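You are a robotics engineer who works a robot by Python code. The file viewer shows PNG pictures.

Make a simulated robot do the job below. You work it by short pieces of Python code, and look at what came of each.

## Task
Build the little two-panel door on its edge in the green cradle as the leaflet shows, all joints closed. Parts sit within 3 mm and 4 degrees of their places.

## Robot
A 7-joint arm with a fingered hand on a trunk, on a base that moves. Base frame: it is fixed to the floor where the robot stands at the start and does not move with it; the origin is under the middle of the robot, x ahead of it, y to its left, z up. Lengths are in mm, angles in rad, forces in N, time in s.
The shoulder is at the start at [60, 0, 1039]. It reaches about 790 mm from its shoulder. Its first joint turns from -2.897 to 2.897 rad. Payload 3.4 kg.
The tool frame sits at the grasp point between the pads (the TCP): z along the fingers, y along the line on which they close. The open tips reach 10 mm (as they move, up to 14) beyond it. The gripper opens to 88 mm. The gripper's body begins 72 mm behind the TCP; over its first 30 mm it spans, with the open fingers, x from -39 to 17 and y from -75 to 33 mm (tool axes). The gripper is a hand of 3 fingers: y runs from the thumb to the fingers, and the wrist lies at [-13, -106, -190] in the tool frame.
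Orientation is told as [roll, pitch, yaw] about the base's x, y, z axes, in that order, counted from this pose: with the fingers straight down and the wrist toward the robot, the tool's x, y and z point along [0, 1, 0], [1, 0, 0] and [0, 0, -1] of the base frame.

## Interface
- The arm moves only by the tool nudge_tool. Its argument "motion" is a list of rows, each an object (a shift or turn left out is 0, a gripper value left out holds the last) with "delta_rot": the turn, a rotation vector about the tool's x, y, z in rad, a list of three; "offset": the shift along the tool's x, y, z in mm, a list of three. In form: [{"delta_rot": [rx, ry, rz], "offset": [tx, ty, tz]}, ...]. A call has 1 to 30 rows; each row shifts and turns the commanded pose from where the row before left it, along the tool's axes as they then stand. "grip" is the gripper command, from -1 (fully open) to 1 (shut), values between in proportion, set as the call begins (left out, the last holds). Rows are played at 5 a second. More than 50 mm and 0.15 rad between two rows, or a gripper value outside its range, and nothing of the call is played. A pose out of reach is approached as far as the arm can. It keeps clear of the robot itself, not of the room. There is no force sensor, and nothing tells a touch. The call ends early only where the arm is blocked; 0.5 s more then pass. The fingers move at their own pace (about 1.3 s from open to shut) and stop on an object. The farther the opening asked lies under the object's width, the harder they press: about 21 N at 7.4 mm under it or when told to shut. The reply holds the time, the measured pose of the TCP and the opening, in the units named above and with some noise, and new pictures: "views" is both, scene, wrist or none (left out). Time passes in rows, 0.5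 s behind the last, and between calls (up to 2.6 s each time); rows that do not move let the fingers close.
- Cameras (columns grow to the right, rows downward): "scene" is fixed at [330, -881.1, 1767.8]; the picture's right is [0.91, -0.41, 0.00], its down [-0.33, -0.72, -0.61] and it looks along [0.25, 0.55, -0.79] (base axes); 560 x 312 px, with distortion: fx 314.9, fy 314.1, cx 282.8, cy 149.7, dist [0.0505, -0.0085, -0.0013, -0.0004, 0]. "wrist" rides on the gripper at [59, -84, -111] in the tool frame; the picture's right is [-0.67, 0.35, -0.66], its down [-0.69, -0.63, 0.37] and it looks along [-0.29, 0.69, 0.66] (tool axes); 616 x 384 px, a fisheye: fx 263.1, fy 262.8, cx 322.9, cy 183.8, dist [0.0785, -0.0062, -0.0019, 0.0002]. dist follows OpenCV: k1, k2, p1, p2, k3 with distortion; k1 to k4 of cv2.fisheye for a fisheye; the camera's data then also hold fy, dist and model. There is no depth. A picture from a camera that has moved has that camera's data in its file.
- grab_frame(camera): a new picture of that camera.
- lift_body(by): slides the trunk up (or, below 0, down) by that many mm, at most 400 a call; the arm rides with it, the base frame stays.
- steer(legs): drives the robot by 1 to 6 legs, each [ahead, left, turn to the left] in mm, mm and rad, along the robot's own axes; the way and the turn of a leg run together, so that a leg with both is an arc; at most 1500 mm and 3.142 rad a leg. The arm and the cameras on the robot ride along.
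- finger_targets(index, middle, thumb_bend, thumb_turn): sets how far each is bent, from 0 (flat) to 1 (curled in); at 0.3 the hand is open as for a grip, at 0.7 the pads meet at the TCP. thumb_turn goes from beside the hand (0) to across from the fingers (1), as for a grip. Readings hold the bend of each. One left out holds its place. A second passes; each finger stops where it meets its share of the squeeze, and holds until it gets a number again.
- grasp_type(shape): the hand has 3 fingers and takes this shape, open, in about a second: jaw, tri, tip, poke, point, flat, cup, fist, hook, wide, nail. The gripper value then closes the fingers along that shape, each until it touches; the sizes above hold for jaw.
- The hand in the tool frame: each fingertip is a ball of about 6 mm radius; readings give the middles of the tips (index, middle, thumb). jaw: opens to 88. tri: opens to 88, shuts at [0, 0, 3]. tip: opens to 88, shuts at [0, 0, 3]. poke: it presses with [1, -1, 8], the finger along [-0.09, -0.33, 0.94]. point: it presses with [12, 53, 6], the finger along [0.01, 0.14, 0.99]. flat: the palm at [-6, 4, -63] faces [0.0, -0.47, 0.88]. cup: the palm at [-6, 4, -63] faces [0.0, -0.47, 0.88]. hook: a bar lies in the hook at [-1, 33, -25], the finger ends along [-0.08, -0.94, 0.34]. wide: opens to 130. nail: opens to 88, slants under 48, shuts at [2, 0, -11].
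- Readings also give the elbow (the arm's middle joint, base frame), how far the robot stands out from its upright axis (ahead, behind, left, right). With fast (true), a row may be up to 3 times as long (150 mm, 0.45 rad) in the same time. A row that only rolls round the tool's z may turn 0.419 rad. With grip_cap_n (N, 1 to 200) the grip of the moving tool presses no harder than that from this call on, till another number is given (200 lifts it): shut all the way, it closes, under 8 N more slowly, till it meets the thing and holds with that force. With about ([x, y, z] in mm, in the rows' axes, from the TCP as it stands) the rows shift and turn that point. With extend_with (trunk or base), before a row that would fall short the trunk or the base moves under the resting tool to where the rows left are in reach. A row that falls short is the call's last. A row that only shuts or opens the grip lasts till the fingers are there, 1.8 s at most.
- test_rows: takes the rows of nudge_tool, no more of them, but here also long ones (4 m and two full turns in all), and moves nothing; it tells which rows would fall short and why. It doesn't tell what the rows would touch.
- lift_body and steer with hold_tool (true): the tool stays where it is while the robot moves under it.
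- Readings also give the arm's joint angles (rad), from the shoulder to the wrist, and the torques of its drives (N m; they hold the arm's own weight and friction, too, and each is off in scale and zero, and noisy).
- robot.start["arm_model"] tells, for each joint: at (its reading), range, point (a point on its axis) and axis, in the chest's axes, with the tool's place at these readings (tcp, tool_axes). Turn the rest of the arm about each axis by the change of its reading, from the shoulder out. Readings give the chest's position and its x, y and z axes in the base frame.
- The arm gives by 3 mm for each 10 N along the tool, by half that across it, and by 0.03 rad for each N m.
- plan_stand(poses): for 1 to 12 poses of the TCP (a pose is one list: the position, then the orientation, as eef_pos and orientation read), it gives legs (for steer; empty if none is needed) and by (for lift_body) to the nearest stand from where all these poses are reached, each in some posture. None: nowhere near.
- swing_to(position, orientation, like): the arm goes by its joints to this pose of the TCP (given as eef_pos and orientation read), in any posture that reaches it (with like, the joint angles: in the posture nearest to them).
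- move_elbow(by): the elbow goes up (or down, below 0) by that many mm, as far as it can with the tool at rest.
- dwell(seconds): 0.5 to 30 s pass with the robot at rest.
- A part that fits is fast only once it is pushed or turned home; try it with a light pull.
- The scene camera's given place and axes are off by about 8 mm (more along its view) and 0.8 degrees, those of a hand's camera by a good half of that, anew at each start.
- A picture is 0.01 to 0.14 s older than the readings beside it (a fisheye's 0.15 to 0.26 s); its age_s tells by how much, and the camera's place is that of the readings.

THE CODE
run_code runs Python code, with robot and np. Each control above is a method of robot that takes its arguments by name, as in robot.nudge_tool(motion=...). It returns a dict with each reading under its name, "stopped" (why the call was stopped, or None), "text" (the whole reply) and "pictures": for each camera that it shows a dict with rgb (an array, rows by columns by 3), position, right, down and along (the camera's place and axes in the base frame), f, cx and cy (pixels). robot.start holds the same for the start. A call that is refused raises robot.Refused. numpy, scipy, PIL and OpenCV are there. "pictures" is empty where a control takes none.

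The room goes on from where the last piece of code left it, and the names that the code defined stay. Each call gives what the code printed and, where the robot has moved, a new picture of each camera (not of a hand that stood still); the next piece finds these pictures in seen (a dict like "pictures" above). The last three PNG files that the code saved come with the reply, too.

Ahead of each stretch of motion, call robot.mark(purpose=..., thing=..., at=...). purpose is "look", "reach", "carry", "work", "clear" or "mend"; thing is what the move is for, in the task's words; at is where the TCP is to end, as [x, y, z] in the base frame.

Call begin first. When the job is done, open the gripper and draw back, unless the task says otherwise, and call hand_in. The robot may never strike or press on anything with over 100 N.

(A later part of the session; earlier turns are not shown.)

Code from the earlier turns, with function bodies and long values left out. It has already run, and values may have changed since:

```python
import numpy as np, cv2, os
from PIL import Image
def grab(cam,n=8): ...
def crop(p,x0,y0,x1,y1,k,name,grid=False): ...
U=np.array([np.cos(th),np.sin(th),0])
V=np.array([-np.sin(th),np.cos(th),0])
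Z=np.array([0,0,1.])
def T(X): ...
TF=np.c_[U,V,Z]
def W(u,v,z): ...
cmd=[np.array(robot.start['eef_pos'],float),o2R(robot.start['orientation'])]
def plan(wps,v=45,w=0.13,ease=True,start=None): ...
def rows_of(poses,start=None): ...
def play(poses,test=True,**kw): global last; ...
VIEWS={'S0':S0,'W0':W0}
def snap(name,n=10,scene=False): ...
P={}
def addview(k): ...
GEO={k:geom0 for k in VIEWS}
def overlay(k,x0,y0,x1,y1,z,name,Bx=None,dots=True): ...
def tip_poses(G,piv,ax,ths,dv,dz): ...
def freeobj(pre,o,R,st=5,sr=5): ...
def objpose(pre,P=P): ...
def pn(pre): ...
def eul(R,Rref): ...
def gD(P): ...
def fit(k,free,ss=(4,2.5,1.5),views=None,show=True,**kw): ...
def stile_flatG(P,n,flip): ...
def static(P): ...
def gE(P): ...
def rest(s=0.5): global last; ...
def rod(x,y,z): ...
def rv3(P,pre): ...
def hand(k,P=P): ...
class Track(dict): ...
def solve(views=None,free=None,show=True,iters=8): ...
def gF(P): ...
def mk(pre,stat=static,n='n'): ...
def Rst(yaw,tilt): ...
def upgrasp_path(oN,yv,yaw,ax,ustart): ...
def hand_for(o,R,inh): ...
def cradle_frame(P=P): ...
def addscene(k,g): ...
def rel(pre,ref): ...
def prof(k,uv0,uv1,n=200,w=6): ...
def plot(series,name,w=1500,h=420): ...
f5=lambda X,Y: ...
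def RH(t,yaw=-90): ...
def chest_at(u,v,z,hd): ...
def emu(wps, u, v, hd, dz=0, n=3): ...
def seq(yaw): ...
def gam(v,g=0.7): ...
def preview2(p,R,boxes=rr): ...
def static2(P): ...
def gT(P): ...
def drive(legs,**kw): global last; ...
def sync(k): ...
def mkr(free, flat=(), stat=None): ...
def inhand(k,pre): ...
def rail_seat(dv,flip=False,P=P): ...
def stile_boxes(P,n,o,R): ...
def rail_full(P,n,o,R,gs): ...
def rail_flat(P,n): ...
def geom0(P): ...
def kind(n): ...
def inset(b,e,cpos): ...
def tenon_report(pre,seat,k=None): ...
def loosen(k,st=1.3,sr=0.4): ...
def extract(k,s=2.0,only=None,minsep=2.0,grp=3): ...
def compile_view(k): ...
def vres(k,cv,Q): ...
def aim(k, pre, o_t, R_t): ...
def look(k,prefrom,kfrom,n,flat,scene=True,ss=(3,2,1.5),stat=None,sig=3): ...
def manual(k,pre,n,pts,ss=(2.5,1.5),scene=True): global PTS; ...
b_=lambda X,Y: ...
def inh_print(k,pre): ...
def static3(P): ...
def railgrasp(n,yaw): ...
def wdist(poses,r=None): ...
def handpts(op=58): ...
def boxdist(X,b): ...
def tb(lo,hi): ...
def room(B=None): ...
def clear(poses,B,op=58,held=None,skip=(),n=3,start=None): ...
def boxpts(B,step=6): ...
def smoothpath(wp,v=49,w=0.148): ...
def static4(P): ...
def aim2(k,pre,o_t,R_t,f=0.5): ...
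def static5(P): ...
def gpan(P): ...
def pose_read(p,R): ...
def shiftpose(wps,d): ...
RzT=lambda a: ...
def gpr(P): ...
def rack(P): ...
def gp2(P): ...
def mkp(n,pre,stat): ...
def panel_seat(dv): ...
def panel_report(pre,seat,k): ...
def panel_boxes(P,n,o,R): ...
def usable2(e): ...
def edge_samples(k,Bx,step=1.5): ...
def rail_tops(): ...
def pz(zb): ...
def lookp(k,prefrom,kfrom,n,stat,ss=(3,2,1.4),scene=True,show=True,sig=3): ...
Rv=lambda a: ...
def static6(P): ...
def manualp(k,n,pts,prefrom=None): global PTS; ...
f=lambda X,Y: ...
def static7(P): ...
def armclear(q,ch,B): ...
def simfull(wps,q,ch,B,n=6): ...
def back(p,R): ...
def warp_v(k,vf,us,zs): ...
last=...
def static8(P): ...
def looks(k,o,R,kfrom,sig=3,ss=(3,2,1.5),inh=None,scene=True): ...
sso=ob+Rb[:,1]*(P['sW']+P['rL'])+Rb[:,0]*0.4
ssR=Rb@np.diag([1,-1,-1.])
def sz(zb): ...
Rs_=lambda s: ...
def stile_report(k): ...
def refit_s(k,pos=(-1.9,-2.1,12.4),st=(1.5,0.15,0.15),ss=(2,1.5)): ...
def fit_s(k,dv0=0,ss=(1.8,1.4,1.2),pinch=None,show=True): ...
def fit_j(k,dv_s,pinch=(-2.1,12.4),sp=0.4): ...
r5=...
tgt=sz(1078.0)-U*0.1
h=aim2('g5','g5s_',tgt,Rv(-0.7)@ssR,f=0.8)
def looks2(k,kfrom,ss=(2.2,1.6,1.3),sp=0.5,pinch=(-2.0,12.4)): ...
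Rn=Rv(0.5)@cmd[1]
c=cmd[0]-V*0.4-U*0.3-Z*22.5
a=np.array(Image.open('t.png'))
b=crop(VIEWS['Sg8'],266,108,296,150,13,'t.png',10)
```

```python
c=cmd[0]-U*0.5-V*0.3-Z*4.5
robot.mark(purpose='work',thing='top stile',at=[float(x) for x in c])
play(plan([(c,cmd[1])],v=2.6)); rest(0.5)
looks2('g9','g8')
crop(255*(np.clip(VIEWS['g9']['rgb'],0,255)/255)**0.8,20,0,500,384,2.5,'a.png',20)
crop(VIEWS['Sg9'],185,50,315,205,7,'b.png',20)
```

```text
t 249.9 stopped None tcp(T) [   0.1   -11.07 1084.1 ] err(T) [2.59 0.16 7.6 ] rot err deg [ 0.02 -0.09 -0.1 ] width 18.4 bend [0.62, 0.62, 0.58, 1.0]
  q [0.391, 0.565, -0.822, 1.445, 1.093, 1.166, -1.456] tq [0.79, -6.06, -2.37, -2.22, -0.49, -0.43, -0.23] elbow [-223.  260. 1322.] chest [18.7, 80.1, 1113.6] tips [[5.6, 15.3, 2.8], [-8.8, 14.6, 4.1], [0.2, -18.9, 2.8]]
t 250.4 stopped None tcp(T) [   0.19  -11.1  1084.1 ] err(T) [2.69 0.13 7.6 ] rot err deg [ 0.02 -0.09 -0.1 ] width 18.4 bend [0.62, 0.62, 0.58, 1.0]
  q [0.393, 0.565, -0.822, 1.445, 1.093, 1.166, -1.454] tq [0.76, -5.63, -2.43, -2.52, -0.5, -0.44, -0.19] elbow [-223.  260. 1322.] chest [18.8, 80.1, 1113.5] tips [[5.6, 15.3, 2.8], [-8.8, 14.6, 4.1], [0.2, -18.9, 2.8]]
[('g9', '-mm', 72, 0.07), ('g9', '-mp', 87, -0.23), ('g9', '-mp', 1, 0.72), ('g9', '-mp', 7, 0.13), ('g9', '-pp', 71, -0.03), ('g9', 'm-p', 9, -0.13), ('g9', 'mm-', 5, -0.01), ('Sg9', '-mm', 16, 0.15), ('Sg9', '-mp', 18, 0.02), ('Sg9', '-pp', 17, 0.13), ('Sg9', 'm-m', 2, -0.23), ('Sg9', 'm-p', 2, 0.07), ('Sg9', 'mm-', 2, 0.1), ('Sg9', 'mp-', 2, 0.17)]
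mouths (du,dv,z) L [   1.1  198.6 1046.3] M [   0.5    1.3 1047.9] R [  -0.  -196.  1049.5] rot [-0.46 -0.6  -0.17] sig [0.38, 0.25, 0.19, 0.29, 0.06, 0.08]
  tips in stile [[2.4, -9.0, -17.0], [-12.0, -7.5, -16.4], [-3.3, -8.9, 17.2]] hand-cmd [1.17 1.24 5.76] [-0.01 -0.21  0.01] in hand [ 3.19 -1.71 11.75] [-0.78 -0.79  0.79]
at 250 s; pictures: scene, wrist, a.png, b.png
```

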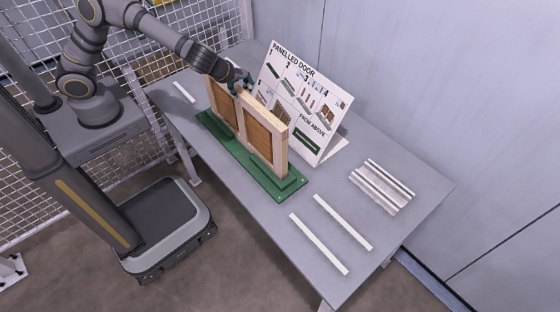

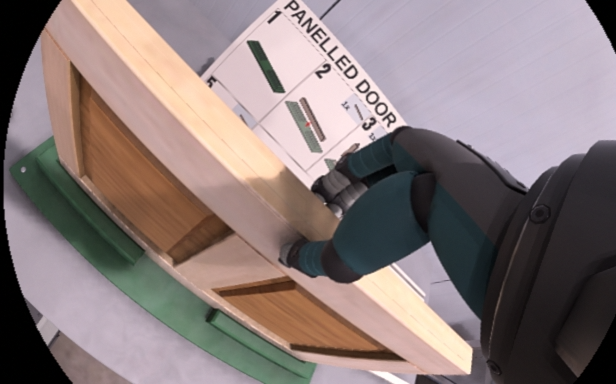

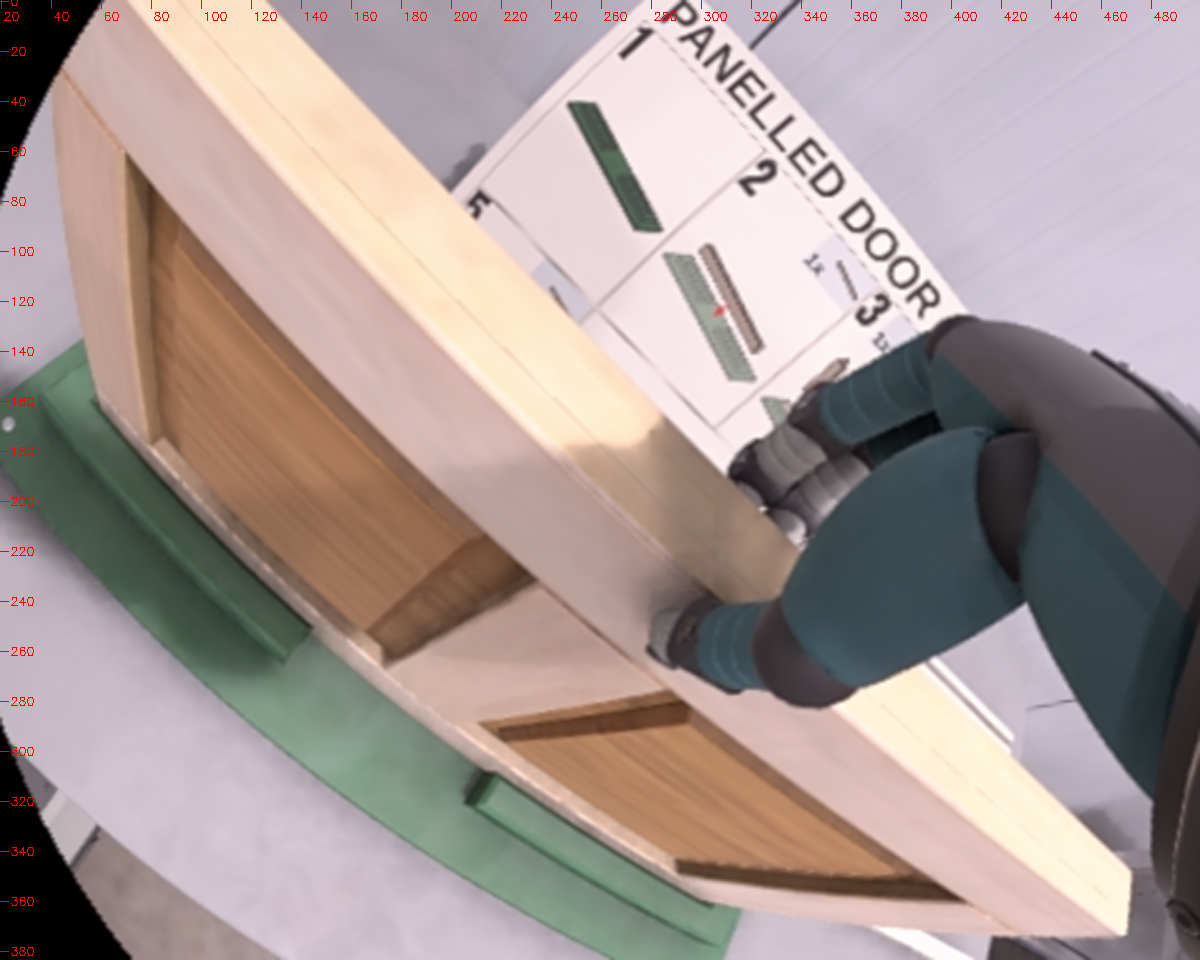

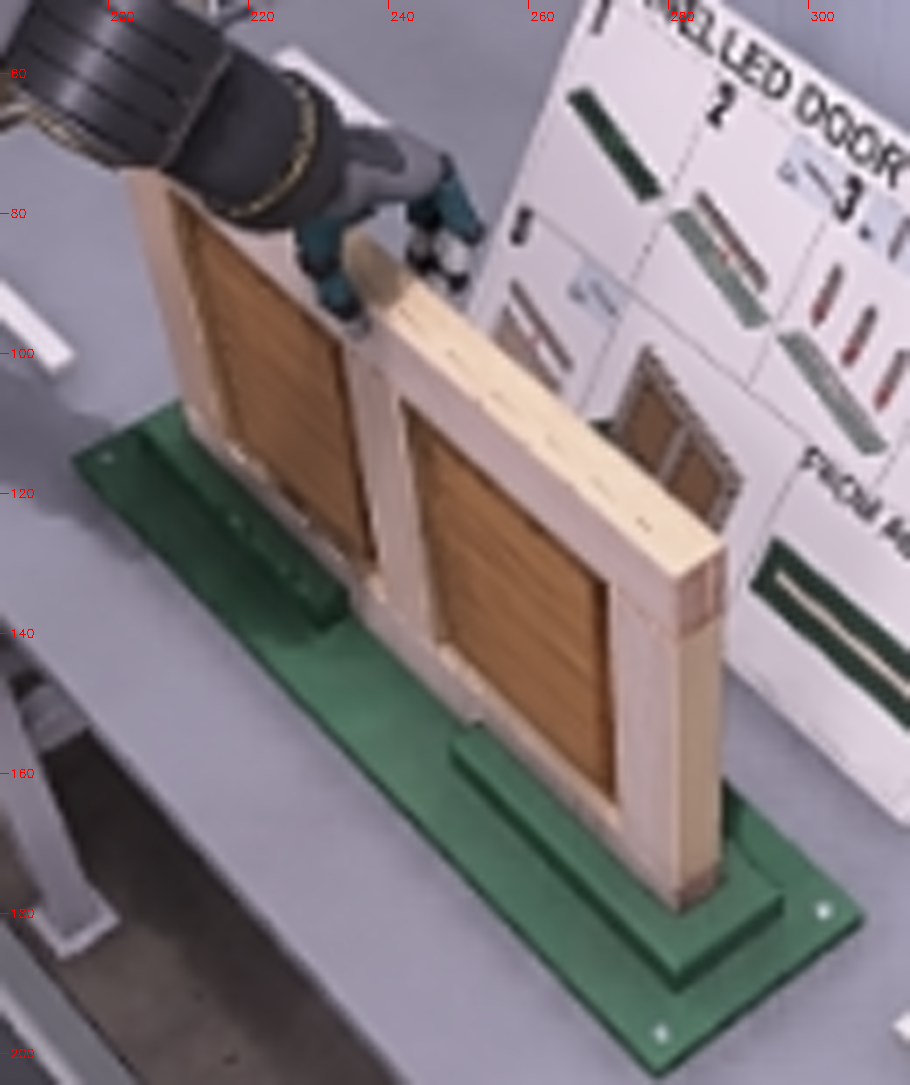

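```python
c0=cmd[0]+Z*4.5+U*0.5
end=(W(-120,45,1170),cmd[1].copy())
robot.mark(purpose='clear',thing='top stile',at=[float(x) for x in end[0]])
pa=plan([(c0+Z*45,cmd[1]),(W(-50,10,1160),cmd[1]),end],v=35,start=(c0,cmd[1]))
Bd=room(static8(P)); Bd['f']=(sso,ssR,np.array([220,22.6,13.75])); clear(pa,Bd,op=80,start=(c0,cmd[1]))
r=robot.test_rows(motion=rows_of([(c0,cmd[1])]+pa)); print(r['text'])
if 'every row' in r['text']:
    play([(c0,cmd[1])]*3+pa,grip=-1); rest(1.0)
    snap('h1',scene=False); s,_=grab('scene',30); del s['ims']; s['r']=last; VIEWS['Sh1']=s
    crop(VIEWS['Sh1'],185,45,315,205,7,'b.png',20)
    crop(255*(np.clip(VIEWS['h1']['rgb'],0,255)/255)**0.85,0,0,616,384,2,'a.png',20)
```

```text
24 h:f | 24 h:f | 34 h:f | 44 h:f | 53 h:f | 61 h:f | 71 h:f | 81 h:f
every row is in reach
fingertips at the last pose, as now bent (base frame): [[408.0, -111.0, 1169.0], [412.0, -126.0, 1169.0], [377.0, -126.0, 1169.0]]
t 253.5 stopped None tcp(T) [-119.34   44.38 1173.1 ] err(T) [ 0.66 -0.62  3.1 ] rot err deg [ 0.25  0.09 -0.27] width 80.6 bend [0.31, 0.3, 0.34, 0.97]
  q [0.209, -0.035, -0.939, 1.742, 0.604, 1.196, -1.299] tq [0.33, -3.08, -0.49, -5.5, 0.53, 0.01, -0.1] elbow [-354.  312. 1376.] chest [20.6, 79.6, 1114.7] tips [[5.5, 50.2, 2.5], [-9.7, 50.6, 3.2], [-0.1, -49.3, 1.1]]
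t 254.5 stopped None tcp(T) [-119.48   43.9  1173.  ] err(T) [ 0.52 -1.1   3.  ] rot err deg [ 0.25  0.09 -0.27] width 80.6 bend [0.31, 0.3, 0.34, 0.97]
  q [0.209, -0.033, -0.941, 1.742, 0.606, 1.196, -1.3] tq [-0.22, -3.43, -0.24, -5.28, 0.46, -0.07, -0.06] elbow [-356.  314. 1374.] chest [20.6, 79.6, 1114.7] tips [[5.5, 50.2, 2.5], [-9.7, 50.6, 3.2], [-0.1, -49.3, 1.1]]
at 256 s; pictures: scene, wrist, b.png, a.png
```

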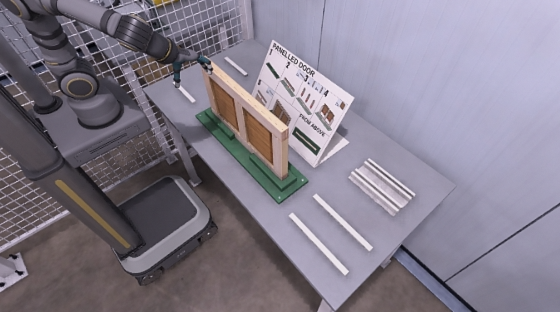

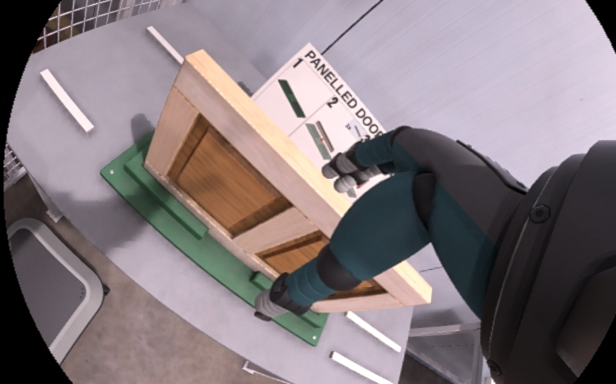

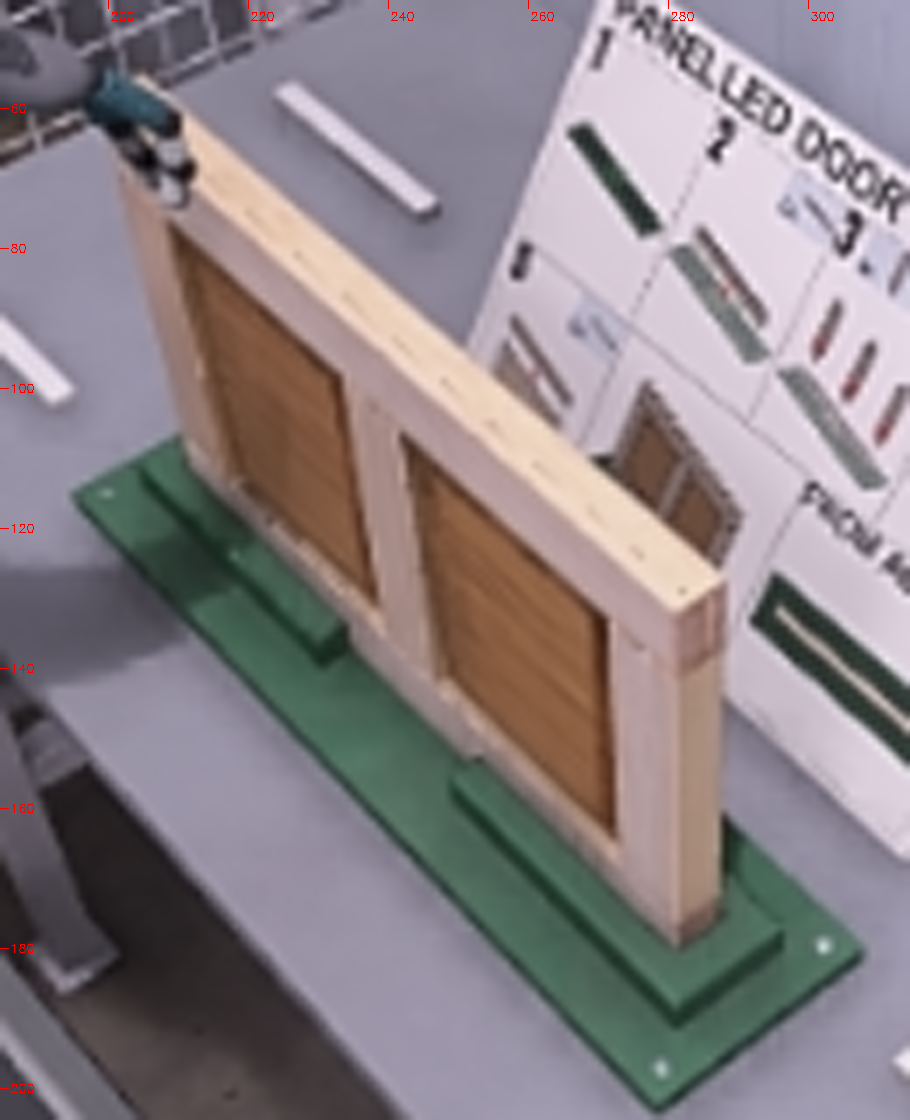

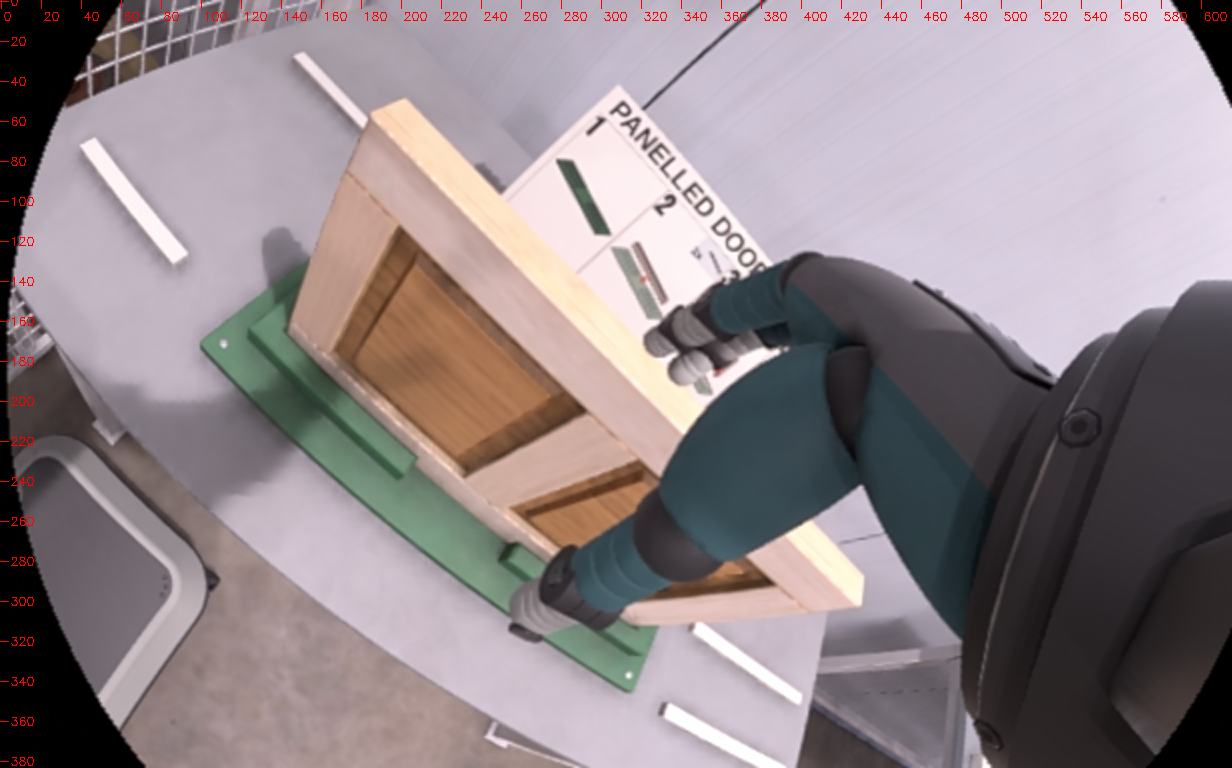

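```python
k='h1'; addview(k); loosen(k,2,0.5); freeobj('h1s_',sso,ssR,2,1); GEO[k]=mk('h1s_',static8,'f'); addscene('Sh1',GEO[k])
fit(k,pn('h1_'),views=[k],ss=(4,2.5),minsep=1.5,show=False)
for pre in ('R1_','R2_','R3_','Q1_','Q2_'): freeobj(pre,*objpose(pre),1.0,0.6)
det=fit(k,pn('h1_')+pn('h1s_')+pn('R1_')+pn('R2_')+pn('R3_')+pn('Q1_')+pn('Q2_'),views=[k,'Sh1'],ss=(1.8,1.4),minsep=1.3,show=False)
stile_report(k); rail_tops()
ob,Rb=objpose('Bs_')
for pre in ('Q1_','Q2_'):
    o,R=objpose(pre); print(pre,np.r_[(o-ob)@Rb[:,2],(o-ob)@Rb[:,0],o[2]].round(1),eul(R,Rb))
print('bottom stile vs cradle centre',T(ob))
overlay(k,80,30,450,360,3.2,'o.png',dots=False)
a=VIEWS['S0']['rgb'].astype(np.float32); b=VIEWS['Sh1']['rgb'].astype(np.float32)
Image.fromarray(cv2.resize(np.clip(np.hstack([a[20:312,130:470],b[20:312,130:470]]),0,255).astype(np.uint8),None,fx=2,fy=2,interpolation=cv2.INTER_CUBIC)).save('s.png')
```

```text
mouths (du,dv,z) L [   1.8  198.7 1046.5] M [   1.1    1.4 1048.1] R [   0.3 -195.9 1049.8] rot [-0.47 -0.66 -0.21] sig [0.38, 0.45, 0.38, 0.38, 0.12, 0.12]
  tips in stile [[56.1, -99.8, 66.6], [41.0, -98.8, 66.1], [50.0, -101.3, 166.1]] hand-cmd [-0.13  0.13  1.24] [ 0.05 -0.19 -0.1 ] in hand [-52.69 116.66 101.2 ] [-0.86 -0.86  0.71]
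R1_ top (du,dv,z) [  -0.4  198.4 1050.2] bottom [  0.8 197.9 860.7] yaw -0.3 sig [0.81, 0.4, 0.44, 0.48, 0.35, 0.25]
R3_ top (du,dv,z) [   0.6    0.6 1049.9] bottom [ -0.1   0.8 860.4] yaw 0.5 sig [0.65, 0.31, 0.29, 0.46, 0.18, 0.22]
R2_ top (du,dv,z) [  -0.4 -196.9 1049.1] bottom [   0.  -197.   859.6] yaw -0.2 sig [0.89, 0.36, 0.26, 0.44, 0.23, 0.3]
Q1_ [ -0.2  99.1 955.2] [-0.12 -0.02  0.06]
Q2_ [ -0.5 -97.3 953.3] [ 0.77  1.2  -0.17]
bottom stile vs cradle centre [[ -3.18  -8.23 837.35]]
at 256 s; pictures: o.png, s.png
```

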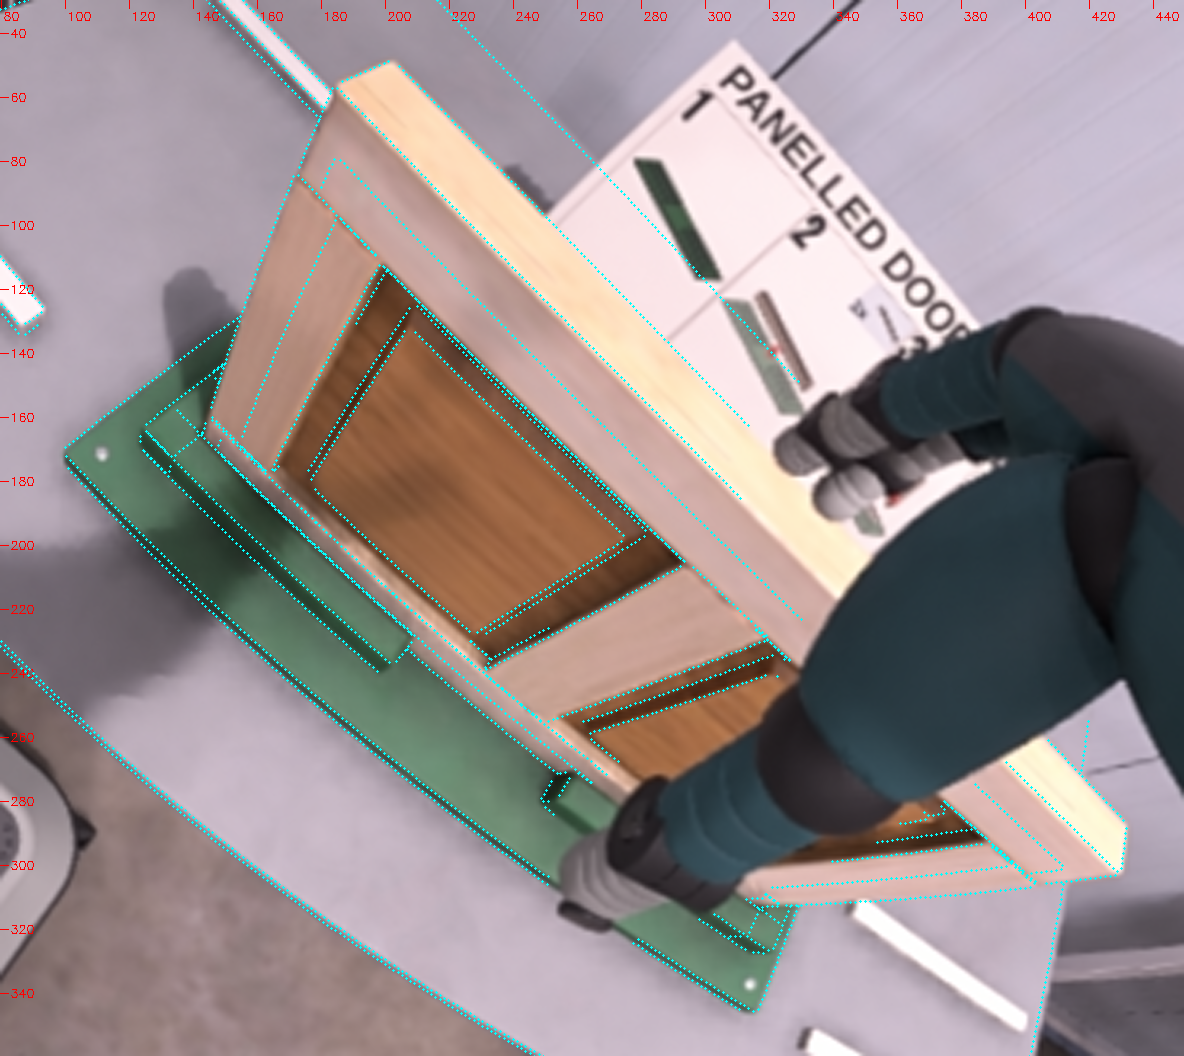

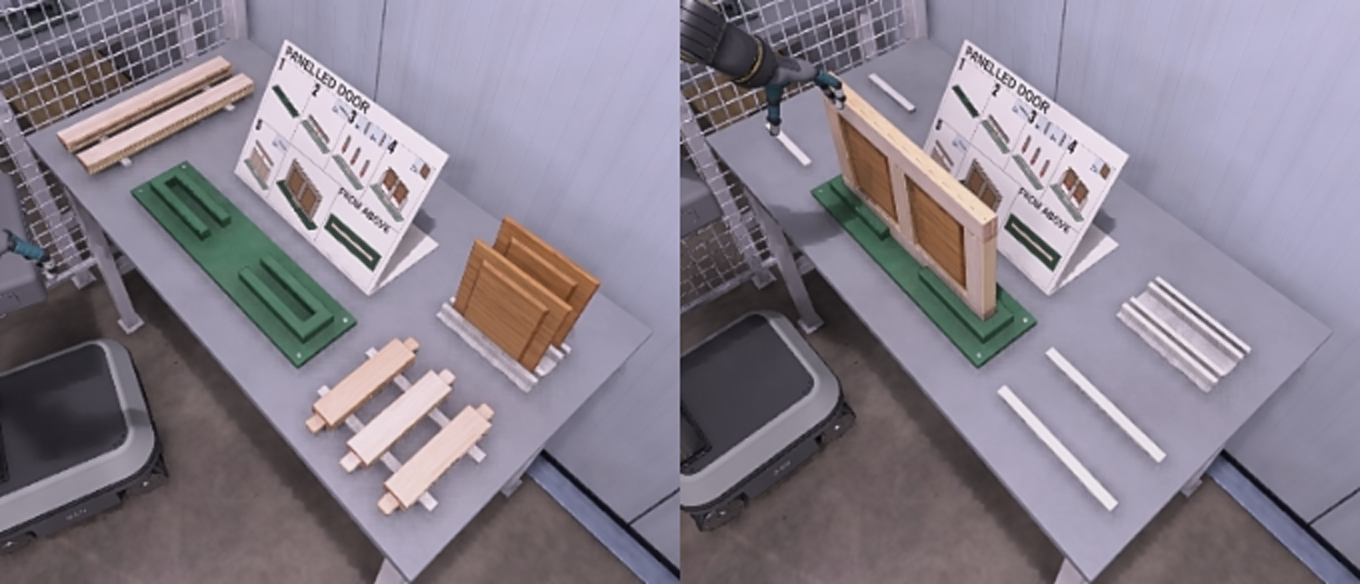

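Request:
hand_in()

```text
Handed in.
```

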